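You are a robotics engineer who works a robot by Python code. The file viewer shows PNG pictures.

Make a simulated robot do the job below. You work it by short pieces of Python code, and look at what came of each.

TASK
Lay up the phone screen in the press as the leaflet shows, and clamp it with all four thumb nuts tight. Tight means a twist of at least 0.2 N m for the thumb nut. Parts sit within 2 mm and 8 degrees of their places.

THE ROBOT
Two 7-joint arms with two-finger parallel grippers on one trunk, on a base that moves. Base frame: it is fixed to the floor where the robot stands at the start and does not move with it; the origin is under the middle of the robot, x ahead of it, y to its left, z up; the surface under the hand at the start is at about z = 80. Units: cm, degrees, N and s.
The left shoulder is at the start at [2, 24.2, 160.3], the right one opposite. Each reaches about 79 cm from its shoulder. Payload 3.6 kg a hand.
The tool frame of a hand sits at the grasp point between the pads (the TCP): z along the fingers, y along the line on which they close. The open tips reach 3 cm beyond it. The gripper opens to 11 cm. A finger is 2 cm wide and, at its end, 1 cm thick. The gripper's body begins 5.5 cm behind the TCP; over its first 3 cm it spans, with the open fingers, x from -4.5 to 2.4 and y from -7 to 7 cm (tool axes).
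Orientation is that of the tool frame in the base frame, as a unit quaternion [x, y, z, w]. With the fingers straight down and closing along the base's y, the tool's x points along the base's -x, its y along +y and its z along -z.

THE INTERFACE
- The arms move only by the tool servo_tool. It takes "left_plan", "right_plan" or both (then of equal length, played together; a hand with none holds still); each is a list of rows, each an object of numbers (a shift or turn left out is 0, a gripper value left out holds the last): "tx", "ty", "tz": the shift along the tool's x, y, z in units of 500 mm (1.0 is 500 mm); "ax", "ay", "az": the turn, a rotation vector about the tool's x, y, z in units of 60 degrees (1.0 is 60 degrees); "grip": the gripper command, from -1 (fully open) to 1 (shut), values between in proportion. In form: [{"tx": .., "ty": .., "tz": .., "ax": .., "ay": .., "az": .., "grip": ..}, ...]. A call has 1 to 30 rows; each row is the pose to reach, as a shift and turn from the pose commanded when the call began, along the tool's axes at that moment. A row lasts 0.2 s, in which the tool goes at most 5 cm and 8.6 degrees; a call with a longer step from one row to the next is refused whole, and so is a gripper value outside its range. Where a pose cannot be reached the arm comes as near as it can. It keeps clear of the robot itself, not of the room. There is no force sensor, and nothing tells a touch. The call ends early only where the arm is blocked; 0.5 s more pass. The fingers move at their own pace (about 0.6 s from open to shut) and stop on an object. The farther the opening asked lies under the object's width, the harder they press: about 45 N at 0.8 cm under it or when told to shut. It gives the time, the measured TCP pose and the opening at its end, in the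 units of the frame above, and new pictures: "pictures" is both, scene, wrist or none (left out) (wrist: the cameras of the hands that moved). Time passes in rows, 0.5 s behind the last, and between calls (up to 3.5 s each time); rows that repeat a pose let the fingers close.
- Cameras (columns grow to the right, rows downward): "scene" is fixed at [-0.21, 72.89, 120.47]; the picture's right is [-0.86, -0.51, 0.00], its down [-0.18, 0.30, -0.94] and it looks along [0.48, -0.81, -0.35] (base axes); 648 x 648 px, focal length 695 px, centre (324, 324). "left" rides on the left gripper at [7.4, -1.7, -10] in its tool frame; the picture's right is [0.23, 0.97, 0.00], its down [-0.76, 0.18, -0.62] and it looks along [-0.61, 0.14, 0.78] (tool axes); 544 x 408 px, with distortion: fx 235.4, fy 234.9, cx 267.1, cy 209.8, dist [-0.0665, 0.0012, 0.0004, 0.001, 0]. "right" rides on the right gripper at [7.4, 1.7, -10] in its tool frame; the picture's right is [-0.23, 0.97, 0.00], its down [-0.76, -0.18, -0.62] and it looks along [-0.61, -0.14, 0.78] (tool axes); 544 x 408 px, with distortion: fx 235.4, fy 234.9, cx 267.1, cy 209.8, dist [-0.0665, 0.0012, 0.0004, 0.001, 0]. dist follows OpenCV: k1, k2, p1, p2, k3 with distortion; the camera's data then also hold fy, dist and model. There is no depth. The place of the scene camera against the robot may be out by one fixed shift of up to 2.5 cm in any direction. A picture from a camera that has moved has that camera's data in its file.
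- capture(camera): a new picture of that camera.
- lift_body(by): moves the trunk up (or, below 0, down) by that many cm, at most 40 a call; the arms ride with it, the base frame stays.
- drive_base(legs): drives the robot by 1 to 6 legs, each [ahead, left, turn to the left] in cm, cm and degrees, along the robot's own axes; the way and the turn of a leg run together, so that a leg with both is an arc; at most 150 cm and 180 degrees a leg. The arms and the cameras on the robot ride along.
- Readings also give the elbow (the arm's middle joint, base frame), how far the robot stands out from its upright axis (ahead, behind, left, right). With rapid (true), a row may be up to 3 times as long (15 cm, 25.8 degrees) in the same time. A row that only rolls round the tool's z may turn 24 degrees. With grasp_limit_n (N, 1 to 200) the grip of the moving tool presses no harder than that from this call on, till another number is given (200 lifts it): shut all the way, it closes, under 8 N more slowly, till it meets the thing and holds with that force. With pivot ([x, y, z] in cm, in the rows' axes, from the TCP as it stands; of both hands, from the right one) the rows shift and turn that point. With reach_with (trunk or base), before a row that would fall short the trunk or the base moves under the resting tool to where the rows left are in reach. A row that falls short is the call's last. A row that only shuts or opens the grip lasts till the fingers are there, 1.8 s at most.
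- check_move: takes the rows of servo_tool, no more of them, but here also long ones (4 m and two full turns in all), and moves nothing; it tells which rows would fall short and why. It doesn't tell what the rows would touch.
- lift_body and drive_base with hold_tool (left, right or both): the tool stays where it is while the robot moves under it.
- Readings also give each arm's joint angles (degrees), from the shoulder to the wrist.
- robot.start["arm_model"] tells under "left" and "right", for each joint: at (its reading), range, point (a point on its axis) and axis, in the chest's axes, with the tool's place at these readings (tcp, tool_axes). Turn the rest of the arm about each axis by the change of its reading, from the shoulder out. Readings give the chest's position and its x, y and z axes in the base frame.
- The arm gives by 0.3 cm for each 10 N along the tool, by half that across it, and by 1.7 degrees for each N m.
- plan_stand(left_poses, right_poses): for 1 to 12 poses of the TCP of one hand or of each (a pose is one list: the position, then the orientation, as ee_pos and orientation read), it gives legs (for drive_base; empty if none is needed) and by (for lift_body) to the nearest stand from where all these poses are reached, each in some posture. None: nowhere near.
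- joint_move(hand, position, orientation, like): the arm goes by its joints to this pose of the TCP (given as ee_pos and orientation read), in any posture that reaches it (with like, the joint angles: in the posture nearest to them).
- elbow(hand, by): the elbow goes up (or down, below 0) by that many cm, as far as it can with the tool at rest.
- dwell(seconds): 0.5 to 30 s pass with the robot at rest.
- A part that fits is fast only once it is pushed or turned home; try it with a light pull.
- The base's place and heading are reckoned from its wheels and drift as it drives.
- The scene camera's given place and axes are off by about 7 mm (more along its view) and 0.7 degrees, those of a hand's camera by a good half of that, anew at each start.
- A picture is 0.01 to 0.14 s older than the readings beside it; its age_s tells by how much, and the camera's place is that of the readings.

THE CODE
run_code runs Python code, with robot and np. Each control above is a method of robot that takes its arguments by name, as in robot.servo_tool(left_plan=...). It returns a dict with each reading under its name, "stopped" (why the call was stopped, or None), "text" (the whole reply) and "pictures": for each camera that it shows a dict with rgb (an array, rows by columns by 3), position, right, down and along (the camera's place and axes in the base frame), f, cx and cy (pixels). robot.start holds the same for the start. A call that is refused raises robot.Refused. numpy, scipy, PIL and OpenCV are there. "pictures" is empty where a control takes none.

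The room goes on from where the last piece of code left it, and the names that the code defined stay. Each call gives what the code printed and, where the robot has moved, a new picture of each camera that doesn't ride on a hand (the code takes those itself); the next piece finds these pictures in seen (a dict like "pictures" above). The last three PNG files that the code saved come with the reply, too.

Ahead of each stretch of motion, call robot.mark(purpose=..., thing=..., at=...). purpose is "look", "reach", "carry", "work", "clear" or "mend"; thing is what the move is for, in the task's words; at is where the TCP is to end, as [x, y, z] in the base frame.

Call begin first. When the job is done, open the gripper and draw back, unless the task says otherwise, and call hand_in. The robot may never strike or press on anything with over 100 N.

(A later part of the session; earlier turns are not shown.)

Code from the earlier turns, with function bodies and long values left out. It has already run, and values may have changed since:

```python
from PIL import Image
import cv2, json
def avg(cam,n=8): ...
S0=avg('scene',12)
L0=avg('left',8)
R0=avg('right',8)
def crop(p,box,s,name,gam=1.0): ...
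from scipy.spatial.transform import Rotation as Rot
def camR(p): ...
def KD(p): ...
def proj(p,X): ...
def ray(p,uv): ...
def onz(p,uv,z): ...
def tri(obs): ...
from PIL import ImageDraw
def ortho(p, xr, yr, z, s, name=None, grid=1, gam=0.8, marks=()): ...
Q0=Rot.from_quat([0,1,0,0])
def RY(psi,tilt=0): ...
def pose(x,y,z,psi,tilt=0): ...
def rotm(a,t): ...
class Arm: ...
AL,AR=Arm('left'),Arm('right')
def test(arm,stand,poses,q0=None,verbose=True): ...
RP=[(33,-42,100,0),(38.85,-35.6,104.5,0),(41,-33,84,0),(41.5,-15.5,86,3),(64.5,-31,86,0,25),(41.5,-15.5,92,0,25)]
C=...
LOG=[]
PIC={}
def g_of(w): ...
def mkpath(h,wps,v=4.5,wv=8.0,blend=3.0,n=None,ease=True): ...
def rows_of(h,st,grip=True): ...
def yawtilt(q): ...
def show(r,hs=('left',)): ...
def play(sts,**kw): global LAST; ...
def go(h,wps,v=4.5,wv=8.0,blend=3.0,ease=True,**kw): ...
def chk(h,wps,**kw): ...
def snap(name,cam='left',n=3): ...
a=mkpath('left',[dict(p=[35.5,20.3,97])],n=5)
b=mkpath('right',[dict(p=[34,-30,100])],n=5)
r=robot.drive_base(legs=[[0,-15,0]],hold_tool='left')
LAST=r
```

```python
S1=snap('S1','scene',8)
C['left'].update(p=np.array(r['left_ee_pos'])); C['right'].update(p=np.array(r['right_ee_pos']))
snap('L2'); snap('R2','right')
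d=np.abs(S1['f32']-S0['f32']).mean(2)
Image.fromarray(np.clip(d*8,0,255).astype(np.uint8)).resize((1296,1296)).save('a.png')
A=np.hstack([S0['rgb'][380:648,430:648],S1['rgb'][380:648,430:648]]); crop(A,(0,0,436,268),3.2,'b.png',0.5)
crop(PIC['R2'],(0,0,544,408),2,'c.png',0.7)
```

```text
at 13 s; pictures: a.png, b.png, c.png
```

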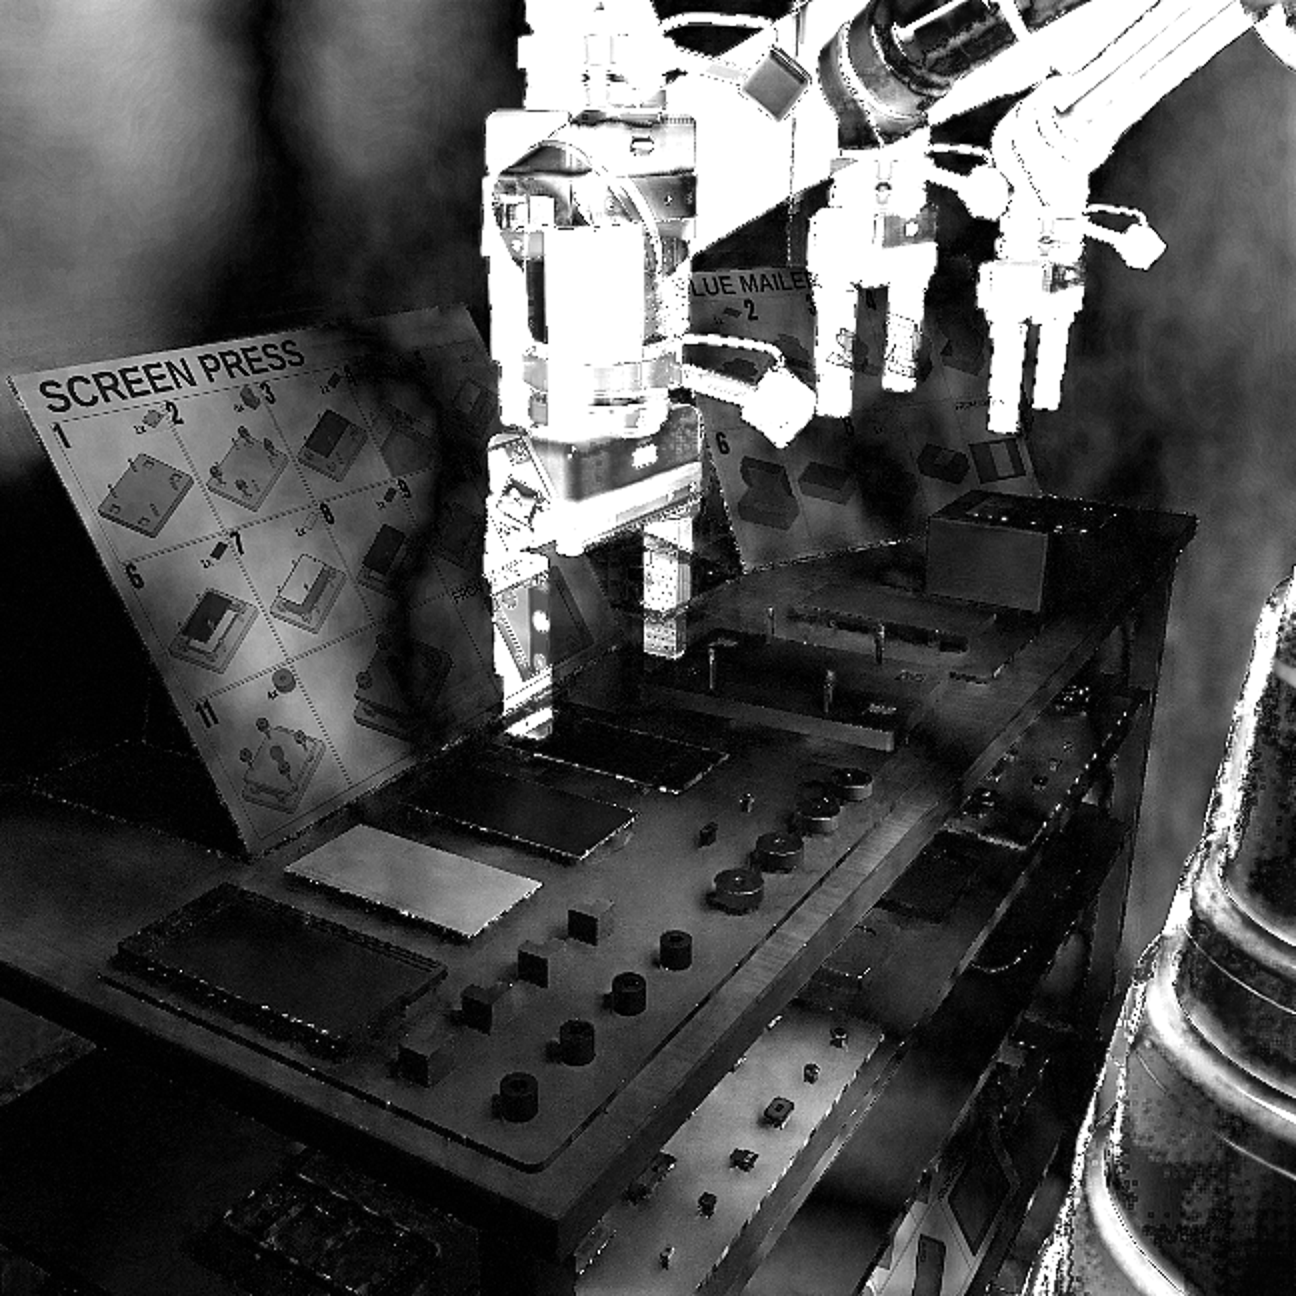

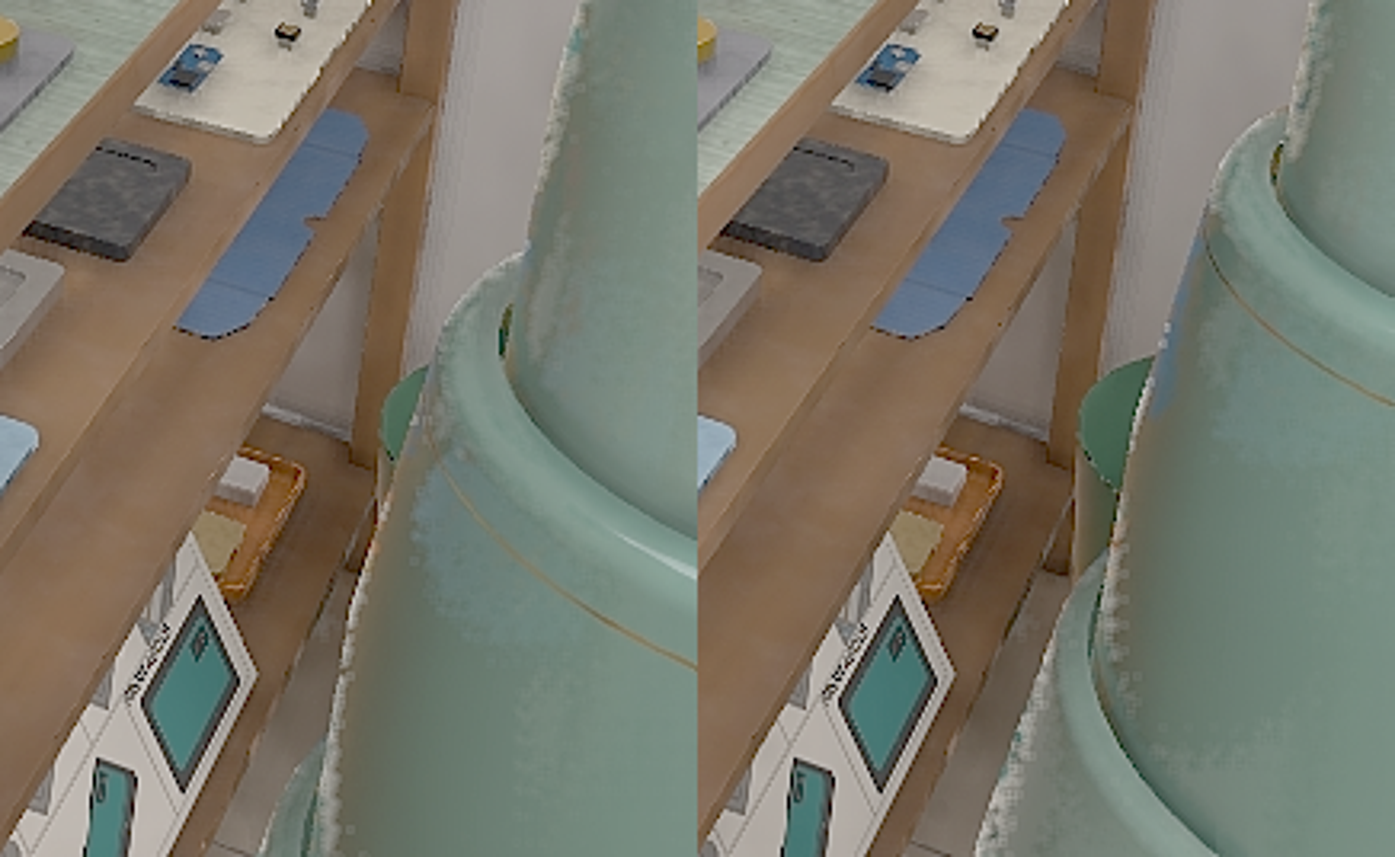

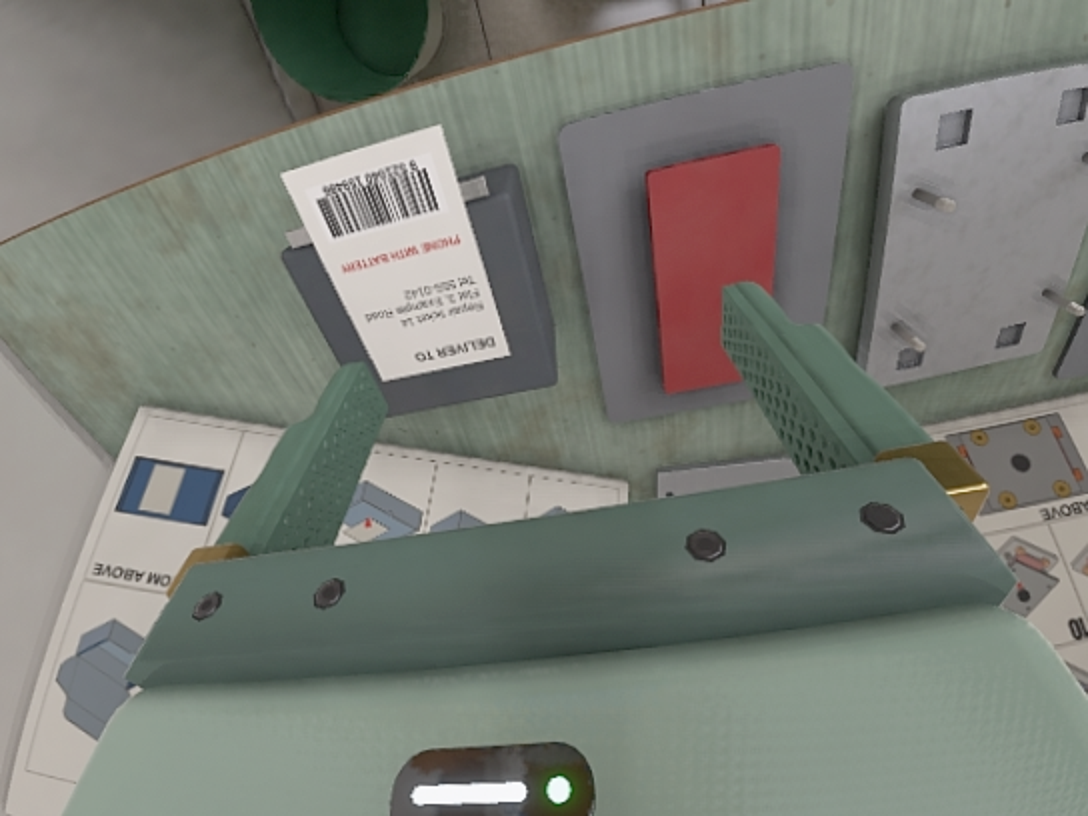

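```python
robot.mark(purpose='reach',thing='corner block',at=[35.4,19.9,97])
r=robot.lift_body(by=-40,hold_tool='both'); LAST=r; print(r['text'])
snap('L3')
crop(PIC['L3'],(0,0,544,408),2,'a.png',0.7)
```

```text
time: 16.1
left_ee_pos: [35.39, 19.83, 97.13]
left_orientation: [0.001, 1.0, 0.0, 0.0]
left_width: 10.99
left_joint angles: [3.6, 15.0, 3.8, 103.7, 66.2, -135.4, 50.7]
left_elbow: [6.52, 19.08, 110.64]
left hand out of reach, approached as far as the arm can: row 1
right_ee_pos: [33.97, -43.36, 100.19]
right_orientation: [0.001, 1.0, 0.001, 0.0]
right_width: 11.03
right_joint angles: [45.8, 61.4, -76.3, 112.5, 85.5, -88.0, 78.7]
right_elbow: [15.54, -63.61, 128.42]
trunk travel left (down, up): [-51.7, 24.6]
robot x, y, heading: [0.19, -13.4, -0.0]
stands out: [41.3, 27.0, 40.2, 57.2]
chest position: [0.78, -13.29, 140.5]
chest axes: [[0.9997, -0.0017, -0.0224], [0.0017, 1.0, 0.0], [0.0224, -0.0001, 0.9997]]
at 16 s; pictures: scene, a.png
```

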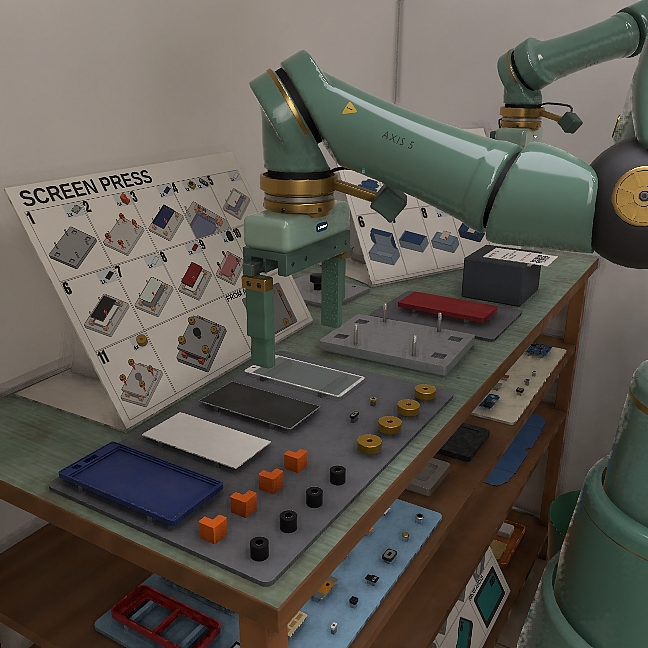

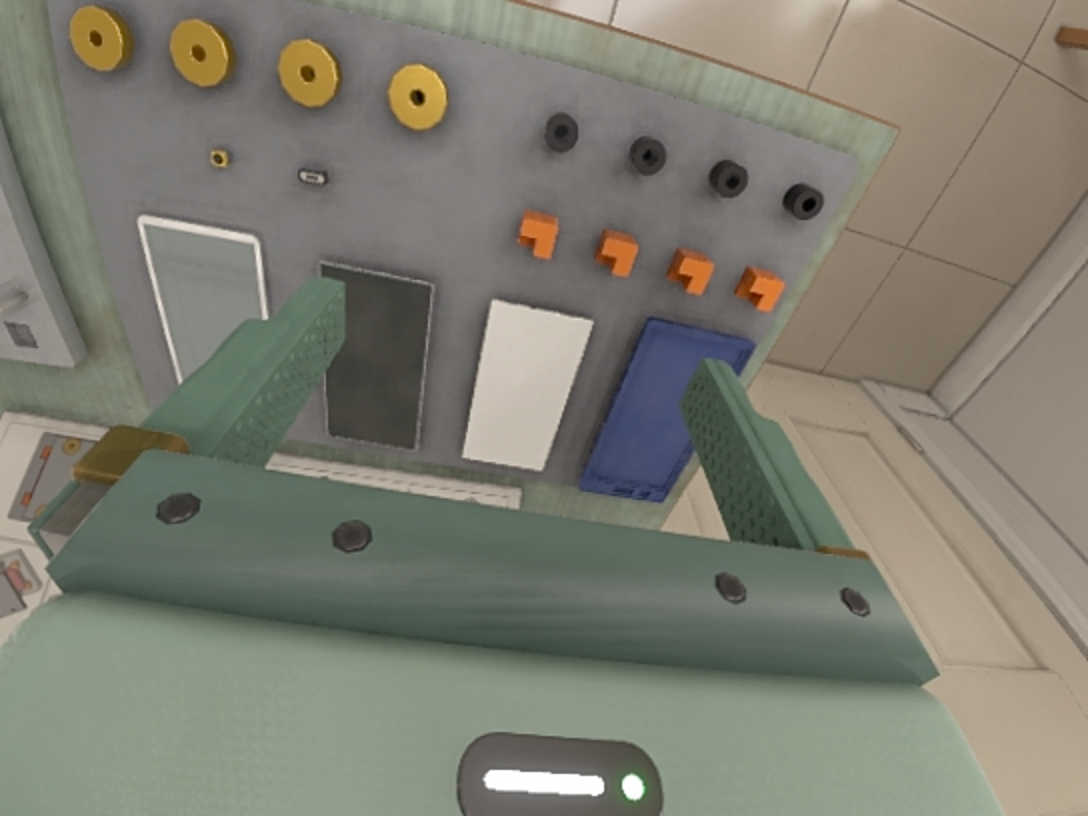

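```python
r=robot.elbow(hand='left',by=15); LAST=r; print(r['text'])
if not r['stopped']:
    r=robot.lift_body(by=-22,hold_tool='both'); LAST=r; print(r['text'])
```

```text
time: 17.9
left_ee_pos: [35.42, 19.91, 96.92]
left_orientation: [0.001, 1.0, 0.001, 0.0]
left_width: 10.99
left_joint angles: [31.9, 58.9, -60.4, 104.1, 82.8, -88.6, 68.0]
left_elbow: [13.38, 36.25, 125.2]
right_ee_pos: [33.93, -43.22, 100.13]
right_orientation: [0.001, 1.0, 0.001, -0.001]
right_width: 11.03
right_joint angles: [45.9, 61.5, -76.3, 112.8, 85.7, -88.2, 78.8]
right_elbow: [15.29, -63.46, 128.55]
trunk travel left (down, up): [-51.7, 24.6]
robot x, y, heading: [0.19, -13.4, -0.0]
stands out: [41.0, 27.0, 57.0, 57.2]
chest position: [0.74, -13.25, 140.23]
chest axes: [[0.9997, -0.0016, -0.0232], [0.0016, 1.0, 0.0], [0.0232, -0.0001, 0.9997]]
time: 21.7
left_ee_pos: [35.36, 19.95, 97.09]
left_orientation: [0.001, 1.0, 0.0, 0.0]
left_width: 10.99
left_joint angles: [59.4, 77.6, -51.8, 132.8, 123.1, -116.9, 91.4]
left_elbow: [15.19, 40.88, 113.62]
right_ee_pos: [33.92, -43.22, 100.16]
right_orientation: [0.001, 1.0, 0.001, 0.0]
right_width: 11.03
right_joint angles: [79.1, 75.3, -66.3, 137.6, 130.8, -119.5, 101.8]
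right_elbow: [17.61, -66.72, 115.86]
trunk travel left (down, up): [-29.7, 46.6]
robot x, y, heading: [0.19, -13.4, -0.0]
stands out: [40.8, 27.0, 61.2, 60.4]
chest position: [5.38, -13.33, 118.45]
chest axes: [[0.9887, -0.0017, -0.1499], [0.0017, 1.0, 0.0], [0.1499, -0.0002, 0.9887]]
at 22 s; pictures: scene
```

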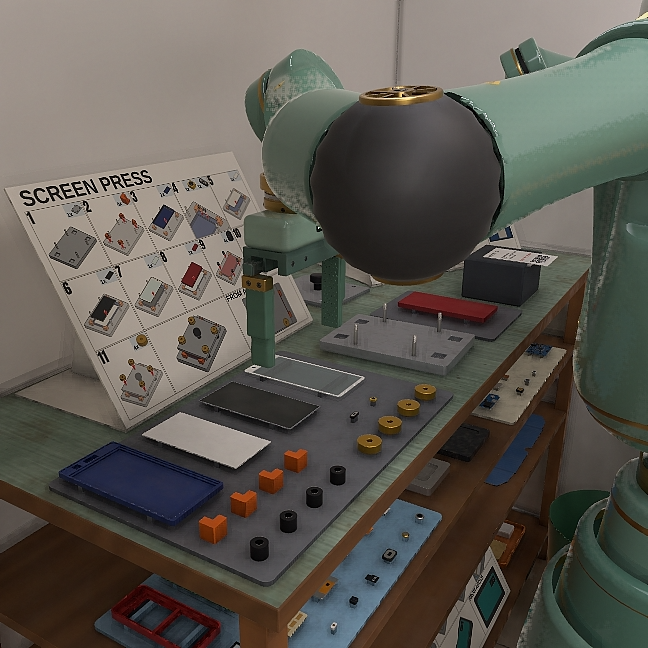

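```python
C['left'].update(p=np.array([35.38,19.91,97.05])); C['right'].update(p=np.array([33.94,-43.25,100.1]))
snap('L4'); snap('R4','right')
for k,p in PIC.items():
    if p['cam']=='scene': continue
    Rt=Rot.from_quat(p['read']['orientation']); 
    print(k,p['position'],p['read']['ee_pos'],np.round(Rt.inv().apply(p['position']-np.array(p['read']['ee_pos'])),2),np.round(np.degrees(Rot.from_matrix(Rt.as_matrix().T@camR(p)).as_rotvec()),2))
chk('left',[dict(p=[35.5,20.3,84]),dict(p=[35.5,20.3,91]),dict(p=[33.6,-12.4,91],psi=3),dict(p=[33.6,-12.4,85])])
chk('left',[dict(p=[35.5,29,86],psi=90),dict(p=[35.5,29,91]),dict(p=[49.5,-19,91],psi=-87),dict(p=[49.5,-19,85])])
chk('left',[dict(p=[35.5,25,86],psi=-90),dict(p=[35.5,25,91]),dict(p=[34,-19.8,91],psi=3),dict(p=[34,-19.8,85])])
chk('right',[dict(p=[50,-35,98]),dict(p=[64.5,-31,92]),dict(p=[64.5,-31,86])])
```

```text
L0 [ 30.77  14.   120.07] [38.17, 15.67, 110.0] [  7.4   -1.67 -10.07] [-32.46 -25.76  73.72]
R0 [ 31.6  -18.89 114.55] [38.85, -20.59, 104.56] [ 7.27  1.72 -9.97] [-27.33 -34.68  98.64]
L1 [ 27.92  18.66 107.1 ] [35.39, 20.29, 97.02] [  7.47  -1.63 -10.08] [-32.48 -25.8   73.79]
L2 [ 28.07  18.25 107.03] [35.35, 19.93, 97.07] [ 7.28 -1.69 -9.96] [-32.56 -25.7   73.74]
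R2 [ 26.7  -41.53 110.11] [33.97, -43.26, 100.06] [  7.29   1.74 -10.03] [-27.43 -34.65  98.59]
L3 [ 28.04  18.31 107.01] [35.39, 19.83, 97.13] [ 7.35 -1.53 -9.88] [-32.49 -25.8   73.72]
L4 [ 28.05  18.31 107.04] [35.36, 19.95, 97.09] [ 7.31 -1.65 -9.95] [-32.51 -25.78  73.76]
R4 [ 26.65 -41.63 110.27] [33.92, -43.22, 100.16] [  7.27   1.6  -10.11] [-27.38 -34.67  98.62]
every row is in reach
every row is in reach
every row is in reach
every row is in reach
at 22 s; pictures: scene
```

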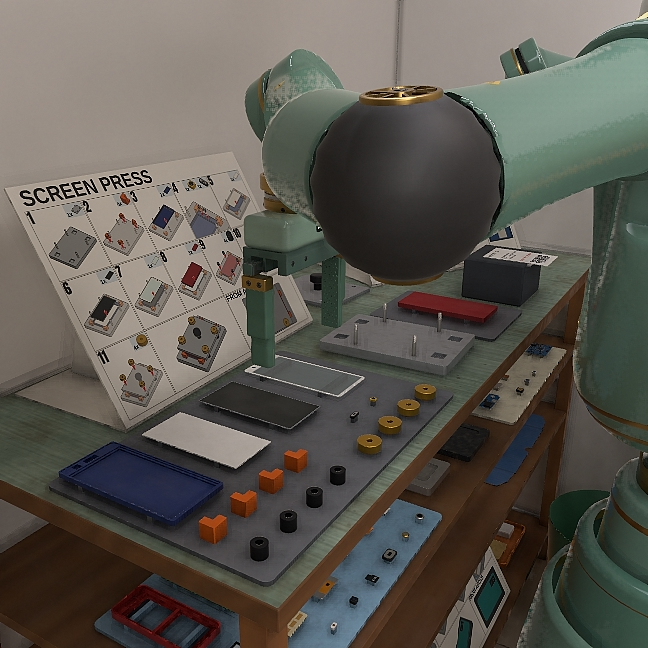

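```python
def nomRtc(sg):
    az=np.radians(13.18)*sg; pt=np.radians(38.5)
    r=np.array([np.sin(az),np.cos(az),0]); h=np.array([-np.cos(az),np.sin(az),0]); z=np.array([0,0,1.])
    a=h*np.sin(pt)+z*np.cos(pt); d=h*np.cos(pt)-z*np.sin(pt); return np.array([r,d,a]).T
NOM={'left':(np.array([7.35,-1.70,-10.0]),nomRtc(1)),'right':(np.array([7.35,1.70,-10.0]),nomRtc(-1))}
print(np.round(NOM['left'][1].T,4), np.round(np.degrees(Rot.from_matrix(camR(L0)@NOM['left'][1].T@Q0.as_matrix().T).as_rotvec()),3))
HE={'left':np.zeros(6),'right':np.zeros(6)}   # dt (cm), drot (deg) in the tool frame
def toolpose0(p):
    t,Rtc=NOM[p['cam']]; R=camR(p)@Rtc.T
    return 0.5*(np.array(p['read']['ee_pos'])+p['position']-R@t),R
def rv(d): return Rot.from_rotvec(np.radians(d)).as_matrix()
def mkcam(p,pos,R,he=None):
    t,Rtc=NOM[p['cam']]; he=HE[p['cam']] if he is None else he
    Rc=R@rv(he[3:])@Rtc; q={k:p[k] for k in ('rgb','f32','f','fy','cx','cy','dist','cam')}
    q.update(position=pos+R@(t+he[:3]),right=Rc[:,0],down=Rc[:,1],along=Rc[:,2],tp=pos,tR=R); return q
def toolcam(p,he=None): return mkcam(p,np.zeros(3),np.eye(3),he)
def over(p,curves,box,s,name,gam=0.7,pts=None):
    im=crop(p,box,s,name,gam); d=ImageDraw.Draw(im)
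    for c in curves:
        uv=proj(p,np.atleast_2d(c)); uv=(uv-np.array(box[:2])+0.5)*s
        if len(uv)==1: u,v=uv[0]; d.line([(u-4,v),(u+4,v)],fill=(255,0,255)); d.line([(u,v-4),(u,v+4)],fill=(255,0,255))
        elif np.abs(uv).max()<2e4: d.line([tuple(x) for x in uv],fill=(255,0,255))
    if pts is not None:
        for u,v in (np.array(pts)-np.array(box[:2])+0.5)*s: d.ellipse([u-1,v-1,u+1,v+1],fill=(0,255,255))
    im.save(name); return im
def fing(w,sg,z0=-3):
    y0=sg*w/2; y1=sg*(w/2+1)
    return [np.array([[1,y0,z0],[1,y0,3],[-1,y0,3],[-1,y0,z0]]),np.array([[1,y0,3],[1,y1,3],[1,y1,z0]])]
tc=toolcam(PIC['L4'])
a=over(tc,fing(11,-1),(80,125,200,245),7,'a.png'); b=over(tc,fing(11,1),(320,165,440,285),7,'b.png')
Image.fromarray(np.hstack([np.array(a),np.array(b)])).save('a.png')
crop(S0,(225,90,365,225),8,'b.png',0.6)
```

```text
[[ 0.228   0.9737  0.    ]
 [-0.762   0.1784 -0.6225]
 [-0.6061  0.1419  0.7826]] [-0.021 -0.001 -0.   ]
at 22 s; pictures: a.png, b.png
```

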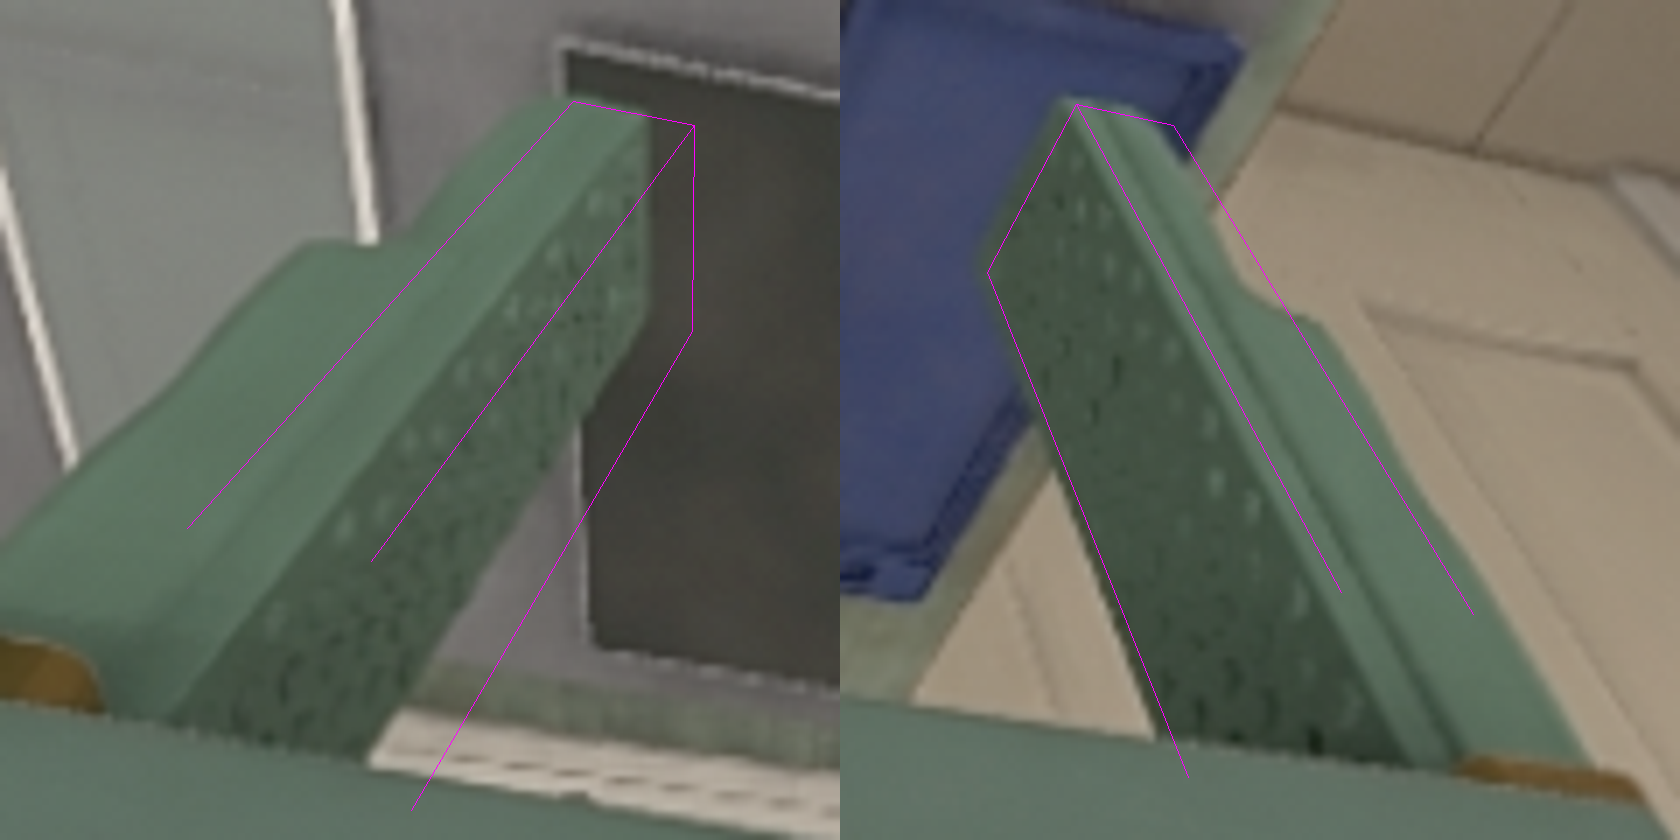

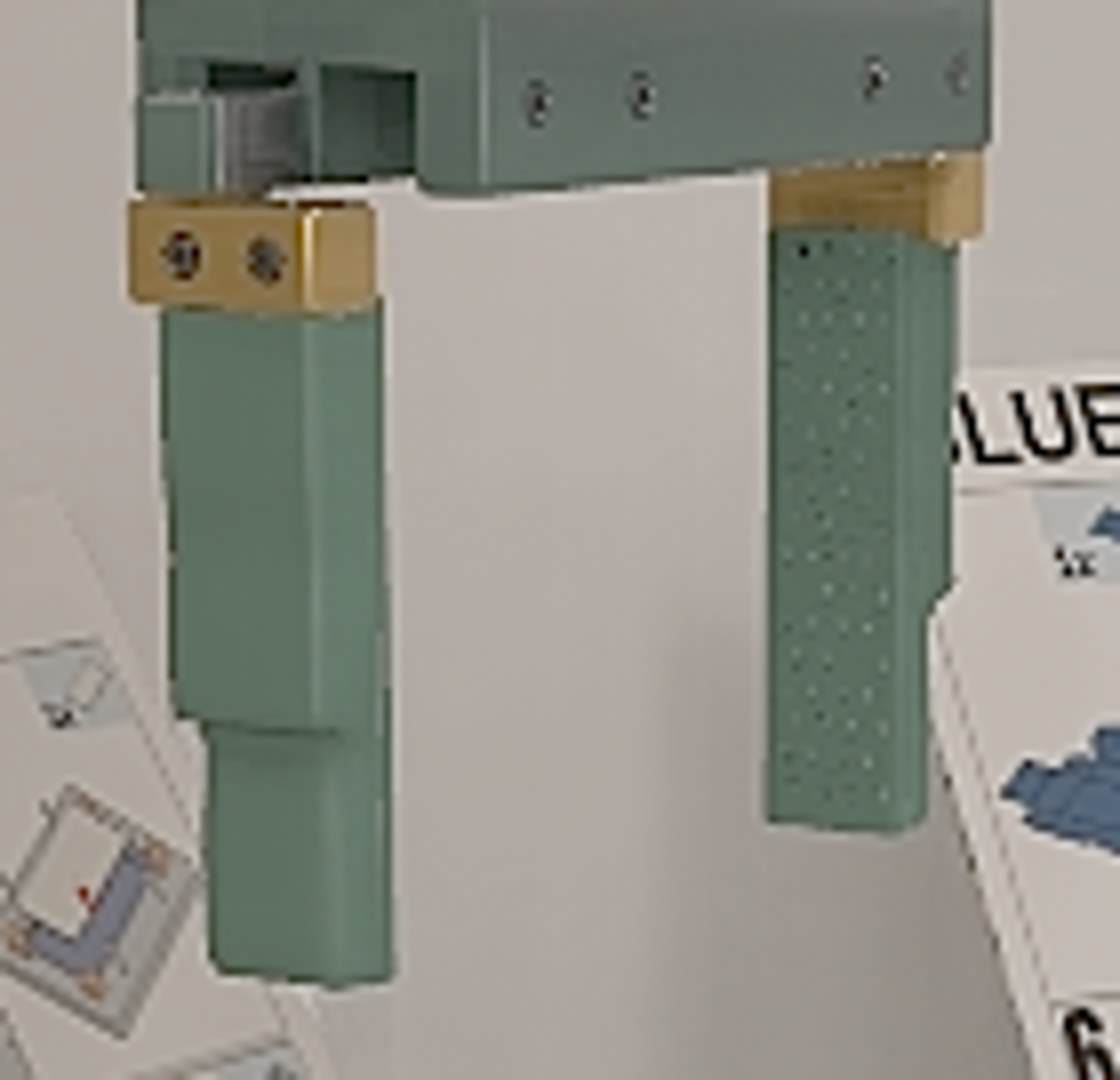

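```python
from scipy.ndimage import map_coordinates, gaussian_filter1d
from scipy.sparse import lil_matrix
LUM=np.array([.3,.5,.2]); ORG=np.array([1,0,-1.]); RED=np.array([1.,0,0]); BLU=np.array([-.5,-.5,1]); GRN=np.array([-.6,1,-.4])
def R2(a): a=np.radians(a); return np.array([[np.cos(a),-np.sin(a)],[np.sin(a),np.cos(a)]])
def place(f,loc):  # f=(x,y,yaw); loc Nx3
    return np.c_[loc[:,:2]@R2(f[2]).T+np.array(f[:2]),loc[:,2]]
def seg(a,b,n,m=0.12):
    a=np.array(a,float); b=np.array(b,float); t=np.linspace(m,1-m,n)[:,None]; return a+(b-a)*t, np.tile((b-a)/np.linalg.norm(b-a),(n,1))
def polyl(V,z,n,m=0.12):  # counter-clockwise from above
    Ps=[];Ts=[]
    for i in range(len(V)):
        k=n[i] if hasattr(n,'__len__') else n
        if k: p,t=seg(list(V[i])+[z],list(V[(i+1)%len(V)])+[z],k,m); Ps.append(p);Ts.append(t)
    return np.vstack(Ps),np.vstack(Ts)
def rectl(a,b,z,n,m=0.12,c=(0,0)): return polyl(np.array([(a/2,-b/2),(a/2,b/2),(-a/2,b/2),(-a/2,-b/2)])+np.array(c),z,n,m)
def circl(r,z,n,c=(0,0)):
    t=np.arange(n)*2*np.pi/n; return np.c_[c[0]+r*np.cos(t),c[1]+r*np.sin(t),np.full(n,z)],np.c_[-np.sin(t),np.cos(t),0*t]
def put(f,PT): return place(f,PT[0]),place((0,0,f[2]),PT[1])
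V={}; SIG={}; V0={}
def par(k,v,s=1.0): V[k]=float(v); V0[k]=float(v); SIG[k]=s
FE={}   # features: name -> dict(fn(v)->(P,T), ch, side, bias, pics)
def feat(name,fn,ch,side='all',bias=None,tool=False,thr=3.,w=1.):
    FE[name]=dict(fn=fn,ch=ch,side=side,bias=bias,tool=tool,thr=thr,w=w)
    if bias and bias not in V: par(bias,0,0.2)
USE={}  # pic -> list of features
for cam in ('left','right'):
    for i in range(6): par(f'{cam}{i}',0,0.4 if i<3 else 0.5)
def addpic(nm,feats,pre=False,sp=0.04,sr=0.04):
    USE[nm]=list(feats); PIC[nm]['pre']=pre; PIC[nm]['tp0']=toolpose0(PIC[nm])
    for i in range(6):
        if f'{nm}_{i}' not in V: par(f'{nm}_{i}',0,sp if i<3 else sr)
for i in range(3): par(f'pre{i}',0,0.4 if i<2 else 0.3)
def he_of(cam,v=None): v=v or V; return np.array([v[f'{cam}{i}'] for i in range(6)])
def cam_of(nm,v=None,tool=False):
    v=v or V; p=PIC[nm]; he=he_of(p['cam'],v)
    if tool: return toolcam(p,he)
    if 'tp0' not in p: pos,R=toolpose0(p); return mkcam(p,pos,R,he)
    pos,R=p['tp0']; d=[v[f'{nm}_{i}'] for i in range(6)]; pos=pos+d[:3]; R=rv(d[3:])@R
    if p['pre']:
        Z=rv([0,0,v['pre2']]); pos=Z@pos+[v['pre0'],v['pre1'],0]; R=Z@R
    return mkcam(p,pos,R,he)
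def gmask(nm,extra=None):
    p=PIC[nm]; tc=cam_of(nm,tool=True); w=p['read']['width']; m=np.zeros((408,544),np.uint8)
    def box(x,y,z):
        c=np.array([[a,b,d] for a in x for b in y for d in np.linspace(z[0],z[1],5)]); uv=proj(tc,c); uv=uv[uv[:,0]>-5e3]
        cv2.fillConvexPoly(m,cv2.convexHull(np.round(uv).astype(np.int32)),1)
    for s in (1,-1):
        box((-1.05,1.05),(s*(w/2-.05),s*(w/2+1.05)),(0,3.03)); box((-1.05,1.05),(s*(w/2-.05),s*(w/2+1.7)),(-4.5,0.6)); box((-1.4,1.3),(s*(w/2-.05),s*(w/2+2)),(-5.5,-4))
    for b in p.get('held',[]): box(*b)
    pts=np.array([[0,300],[75,222],[260,252],[436,277],[480,340],[543,408],[0,408]]) if p['cam']=='left' else np.array([[0,408],[55,340],[92,278],[280,250],[463,226],[515,290],[543,330],[543,408]])
    cv2.fillPoly(m,[pts.astype(np.int32)],1)
    return cv2.dilate(m,np.ones((7,7),np.uint8))
def edgefind(img,uv,n,ch,R,thr,tang=0.7):
    s=np.arange(-R-1.5,R+1.51,0.25); t=np.c_[-n[:,1],n[:,0]]
    prof=0
    for k in (-tang,0,tang):
        q=uv[:,None,:]+s[None,:,None]*n[:,None,:]+k*t[:,None,:]
        prof=prof+cv2.remap(img,q[...,0].astype(np.float32),q[...,1].astype(np.float32),cv2.INTER_CUBIC)/3
    if ch is None: g=np.linalg.norm(gaussian_filter1d(prof,2,axis=1,order=1),axis=2)*4/1.7
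    elif isinstance(ch,str): g=-gaussian_filter1d(prof@LUM,2.5,axis=1,order=2)*16*(1 if ch=='ridge' else -1)
    else: g=-gaussian_filter1d(prof@ch,2,axis=1,order=1)*4
    sc=g*np.exp(-0.5*(s/(R*1.0))**2); sc[:,np.abs(s)>R]=-1
    pk=np.zeros_like(g,bool); pk[:,1:-1]=(g[:,1:-1]>=g[:,:-2])&(g[:,1:-1]>g[:,2:]); sc[~pk]=-1
    i=np.clip(sc.argmax(1),1,len(s)-2); k=np.arange(len(uv)); a,b,c=g[k,i-1],g[k,i],g[k,i+1]
    d=s[i]+0.25*np.clip(0.5*(a-c)/(a-2*b+c-1e-9),-1,1); return d,(sc[k,i]>0)&(b>thr)
OBS={}
def measure(nm,R=2.5,feats=None):
    p=PIC[nm]; cw=cam_of(nm); ct=cam_of(nm,tool=True); m=gmask(nm); img=p['f32'].astype(np.float32); O=OBS.setdefault(nm,{})
    for k in list(O):
        if k not in USE[nm]: del O[k]
    for k in (feats or USE[nm]):
        F=FE[k]; c=ct if F['tool'] else cw; P_,T=F['fn'](V,p)
        uv=proj(c,P_); t=proj(c,P_+0.01*T)-uv; t/=np.linalg.norm(t,axis=1,keepdims=True)+1e-12
        N=np.c_[T[:,1],-T[:,0],0*T[:,0]]; n=np.c_[-t[:,1],t[:,0]]
        ok=(uv[:,0]>4)&(uv[:,0]<539)&(uv[:,1]>4)&(uv[:,1]<403)
        iu=np.clip(np.round(uv).astype(int),0,[543,407])
        if not F['tool'] and not F.get('nomask'): ok&=m[iu[:,1],iu[:,0]]==0
        for bx in p.get('ign',[]): ok&=~((uv[:,0]>bx[0])&(uv[:,0]<bx[2])&(uv[:,1]>bx[1])&(uv[:,1]<bx[3]))
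        if F['side']!='all':
            dv=c['position']-P_; dv/=np.linalg.norm(dv,axis=1,keepdims=True); fc=(dv*N).sum(1)
            ok&=(fc<0.0) if F['side']=='far' else (fc>0.03)
        if ok.sum()<2: O.pop(k,None); continue
        idx=np.where(ok)[0]; d,g=edgefind(img,uv[idx],n[idx],F['ch'],R,F['thr']); idx=idx[g]; d=d[g]
        if len(idx)<2: O.pop(k,None); continue
        O[k]=(idx,uv[idx]+d[:,None]*n[idx],n[idx])
class Rec(dict):
    def __init__(s,d): super().__init__(d); s.used=set()
    def __getitem__(s,k): s.used.add(k); return dict.__getitem__(s,k)
def resid(nm,k,v,c=None):
    F=FE[k]; idx,m,n=OBS[nm][k]; c=c or cam_of(nm,v,F['tool']); P_,T=F['fn'](v,PIC[nm])
    return ((proj(c,P_[idx])-m)*n).sum(1)+(v[F['bias']] if F['bias'] else 0)
def solve(pics=None,free=None,it=4,sig=0.3,verbose=True):
    global COV
    pics=pics or list(USE); items=[(nm,k) for nm in pics for k in OBS.get(nm,{})]; dep={}
    for nm,k in items: v=Rec(V); resid(nm,k,v); dep[nm,k]=[u for u in v.used if SIG[u]>0 and (free is None or free(u))]
    keys=sorted(set(sum(dep.values(),[]))); ix={k:i for i,k in enumerate(keys)}
    for _ in range(it):
        H=np.diag([1/SIG[k]**2 for k in keys]); b=np.array([-(V[k]-V0[k])/SIG[k]**2 for k in keys]); st={}; cc={}
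        for nm,k in items:
            tl=FE[k]['tool']
            if (nm,tl) not in cc:
                v=Rec(V); cc[nm,tl]={None:cam_of(nm,v,tl)}
                for u in v.used:
                    if u in ix: V[u]+=1e-4; cc[nm,tl][u]=cam_of(nm,V,tl); V[u]-=1e-4
            cs=cc[nm,tl]; r0=resid(nm,k,V,cs[None]); J=[]
            for u in dep[nm,k]:
                V[u]+=1e-4; J.append((resid(nm,k,V,cs.get(u,cs[None]))-r0)/1e-4); V[u]-=1e-4
            st.setdefault(nm,[]).append(r0)
            if not J: continue
            J=np.array(J).T; sc=max(sig*1.5,1.2*np.median(np.abs(r0))); w=FE[k]['w']/(1+(r0/sc)**2)/sig**2/max(1,len(r0)/12)**0.5*0.5; ii=[ix[u] for u in dep[nm,k]]
            H[np.ix_(ii,ii)]+=J.T@(J*w[:,None]); b[ii]-=J.T@(w*r0)
        d=np.linalg.solve(H,b)
        for k,x in zip(keys,d): V[k]+=x
    COV=dict(zip(keys,np.sqrt(np.diag(np.linalg.inv(H)))))
    if verbose: print({nm:(sum(map(len,r)),round(float(np.median(np.abs(np.concatenate(r))))*1.48,2)) for nm,r in st.items()})
def pv(*pre):
    for q in pre: print('  '.join(f'{k}={V[k]:.3f}({COV.get(k,0):.3f})' for k in V if k.startswith(q)))
def fit(pics=None,Rs=(4,2.5,1.5),**kw):
    for R in Rs:
        for nm in (pics or USE): measure(nm,R)
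        solve(pics,verbose=R==Rs[-1],**kw)
def view(nm,box,s,name,feats=None,gam=0.7):
    im=crop(PIC[nm],box,s,name,gam); d=ImageDraw.Draw(im)
    for k in (feats or USE[nm]):
        P_,T=FE[k]['fn'](V,PIC[nm]); uv=(proj(cam_of(nm,tool=FE[k]['tool']),P_)-np.array(box[:2])+0.5)*s
        for u,v in uv: d.ellipse([u-1.2,v-1.2,u+1.2,v+1.2],fill=(255,0,255))
        if k in OBS.get(nm,{}):
            for u,v in (OBS[nm][k][1]-np.array(box[:2])+0.5)*s: d.ellipse([u-1,v-1,u+1,v+1],fill=(0,255,255))
    im.save(name); return im
def fr(v,k): return (v[k+'x'],v[k+'y'],v[k+'a'])
def obj(k,x,y,a=0,sa=3): par(k+'x',x,1.5); par(k+'y',y,1.5); par(k+'a',a,sa)
# sheets
obj('wh',46.4,21.7); par('whl',13.2); par('whw',6.3); par('whz',81.6)
feat('wh',lambda v,p: put(fr(v,'wh'),rectl(v['whl'],v['whw'],v['whz'],[12,24,12,24],.06)),LUM,bias='b_wh')
obj('gl',46.5,1.8); par('gll',14.9); par('glw',6.9); par('glz',81.6)
feat('gl',lambda v,p: put(fr(v,'gl'),rectl(v['gll'],v['glw'],v['glz'],[12,24,12,24],.1)),LUM,bias='b_gl')
obj('lc',46.4,11.8); par('lcl',13.3); par('lcw',6.5); par('lcz',81.6)
feat('lc',lambda v,p: put(fr(v,'lc'),rectl(v['lcl'],v['lcw'],v['lcz'],[12,24,12,24],.06)),-LUM,bias='b_lc',w=0.5)
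par('matz',80.35); par('nutr',1.36,.2); par('nutz',81.5); par('bls',1.75,.2); par('blz',82.4); par('bln',0.85,.2); par('spr',.78,.2); par('spz',82.0)
def Lsh(v): s=v['bls']/2; n=v['bln']; return [(s-n,-s),(s-n,-s+n),(s,-s+n),(s,s),(-s,s),(-s,-s)]
for i in range(4):
    obj(f'n{i}',30.45,13.2-5.05*i,0,0); obj(f'k{i}',35.4,20.1+4.4*i); obj(f's{i}',30.45,20.1+4.4*i,0,0)
    feat(f'n{i}t',lambda v,p,i=i: put(fr(v,f'n{i}'),circl(v['nutr'],v['nutz'],36)),ORG,'far','b_n')
    feat(f'n{i}b',lambda v,p,i=i: put(fr(v,f'n{i}'),circl(v['nutr'],v['matz'],36)),ORG,'near','b_n')
    feat(f'k{i}t',lambda v,p,i=i: put(fr(v,f'k{i}'),polyl(Lsh(v),v['blz'],[3,3,3,7,7,3],.22)),RED,'all','b_k')
    feat(f'k{i}b',lambda v,p,i=i: put(fr(v,f'k{i}'),rectl(v['bls'],v['bls'],v['matz'],7,.2)),ORG,'near','b_k2')
    feat(f's{i}t',lambda v,p,i=i: put(fr(v,f's{i}'),circl(v['spr'],v['spz'],24)),-LUM,'far','b_s')
    feat(f's{i}b',lambda v,p,i=i: put(fr(v,f's{i}'),circl(v['spr'],v['matz'],24)),-LUM,'near','b_s')
def fingf(v,p,sg):
    w=p['read']['width']; y=sg*(w/2+v['fgap']); x=v['fhw']; z=v['ftip']
    A=[seg((-x,y,z),(x,y,z),8,.2),seg((-x,y,-1.5),(-x,y,z),14,.08)]
    tcy=NOM[p['cam']][0][1]
    if sg*(tcy-y)>-0.8: A=[seg((x,y,-1.5),(x,y,z),14,.08)]
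    A.append(seg((x,y+sg*.1,z),(x,y+sg*.65,z),4,.1))
    return np.vstack([a[0] for a in A]),np.vstack([a[1] for a in A])
par('fgap',0,0.02); par('fhw',1.0,0.04); par('ftip',3.0,0)
feat('f+',lambda v,p: fingf(v,p,1),None,tool=True); feat('f-',lambda v,p: fingf(v,p,-1),None,tool=True)
MAT=['wh','gl','lc']+[f'{o}{i}{t}' for o in 'nks' for i in range(4) for t in 'tb']
for nm in ('L0','L1'): addpic(nm,MAT,pre=True)
for nm in ('L2','L3','L4'): addpic(nm,MAT)
fit(Rs=(5,4,2.5,1.5))
pv('left','pre','wh','gl','lc','mat','nut','bl','sp','k','b_')
view('L4',(20,0,430,260),3.4,'a.png'); view('L0',(120,0,430,210),4.4,'b.png')
```

```text
{'L0': (555, 0.26), 'L1': (531, 0.16), 'L2': (540, 0.16), 'L3': (540, 0.16), 'L4': (539, 0.16)}
left0=0.157(0.281)  left1=-0.059(0.282)  left2=0.069(0.280)  left3=-0.322(0.129)  left4=-0.614(0.155)  left5=-0.307(0.385)
pre0=-0.079(0.044)  pre1=0.090(0.048)  pre2=0.046(0.040)
whx=46.378(0.290)  why=21.675(0.298)  wha=0.274(0.402)  whl=13.031(0.090)  whw=6.195(0.058)  whz=81.500(0.292)
glx=46.594(0.314)  gly=1.864(0.304)  gla=0.107(0.390)  gll=14.961(0.125)  glw=6.880(0.059)  glz=81.215(0.287)
lcx=46.468(0.298)  lcy=11.894(0.299)  lca=0.064(0.411)  lcl=13.100(0.095)  lcw=6.283(0.068)  lcz=81.350(0.299)
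matz=81.001(0.280)
nutr=1.300(0.013)  nutz=81.506(0.280)
bls=1.768(0.026)  blz=82.642(0.280)  bln=0.870(0.008)
spr=0.778(0.012)  spz=82.256(0.280)
k0x=35.500(0.281)  k0y=20.202(0.281)  k0a=-0.297(0.688)  k1x=35.475(0.282)  k1y=24.543(0.282)  k1a=0.195(0.710)  k2x=35.460(0.287)  k2y=28.877(0.285)  k2a=0.329(0.721)  k3x=35.442(0.295)  k3y=33.223(0.289)  k3a=0.273(0.747)
b_wh=0.054(0.175)  b_gl=0.070(0.183)  b_lc=-0.047(0.194)  b_n=-0.093(0.133)  b_k=0.066(0.112)  b_k2=-0.355(0.122)  b_s=0.001(0.128)
at 22 s; pictures: a.png, b.png
```

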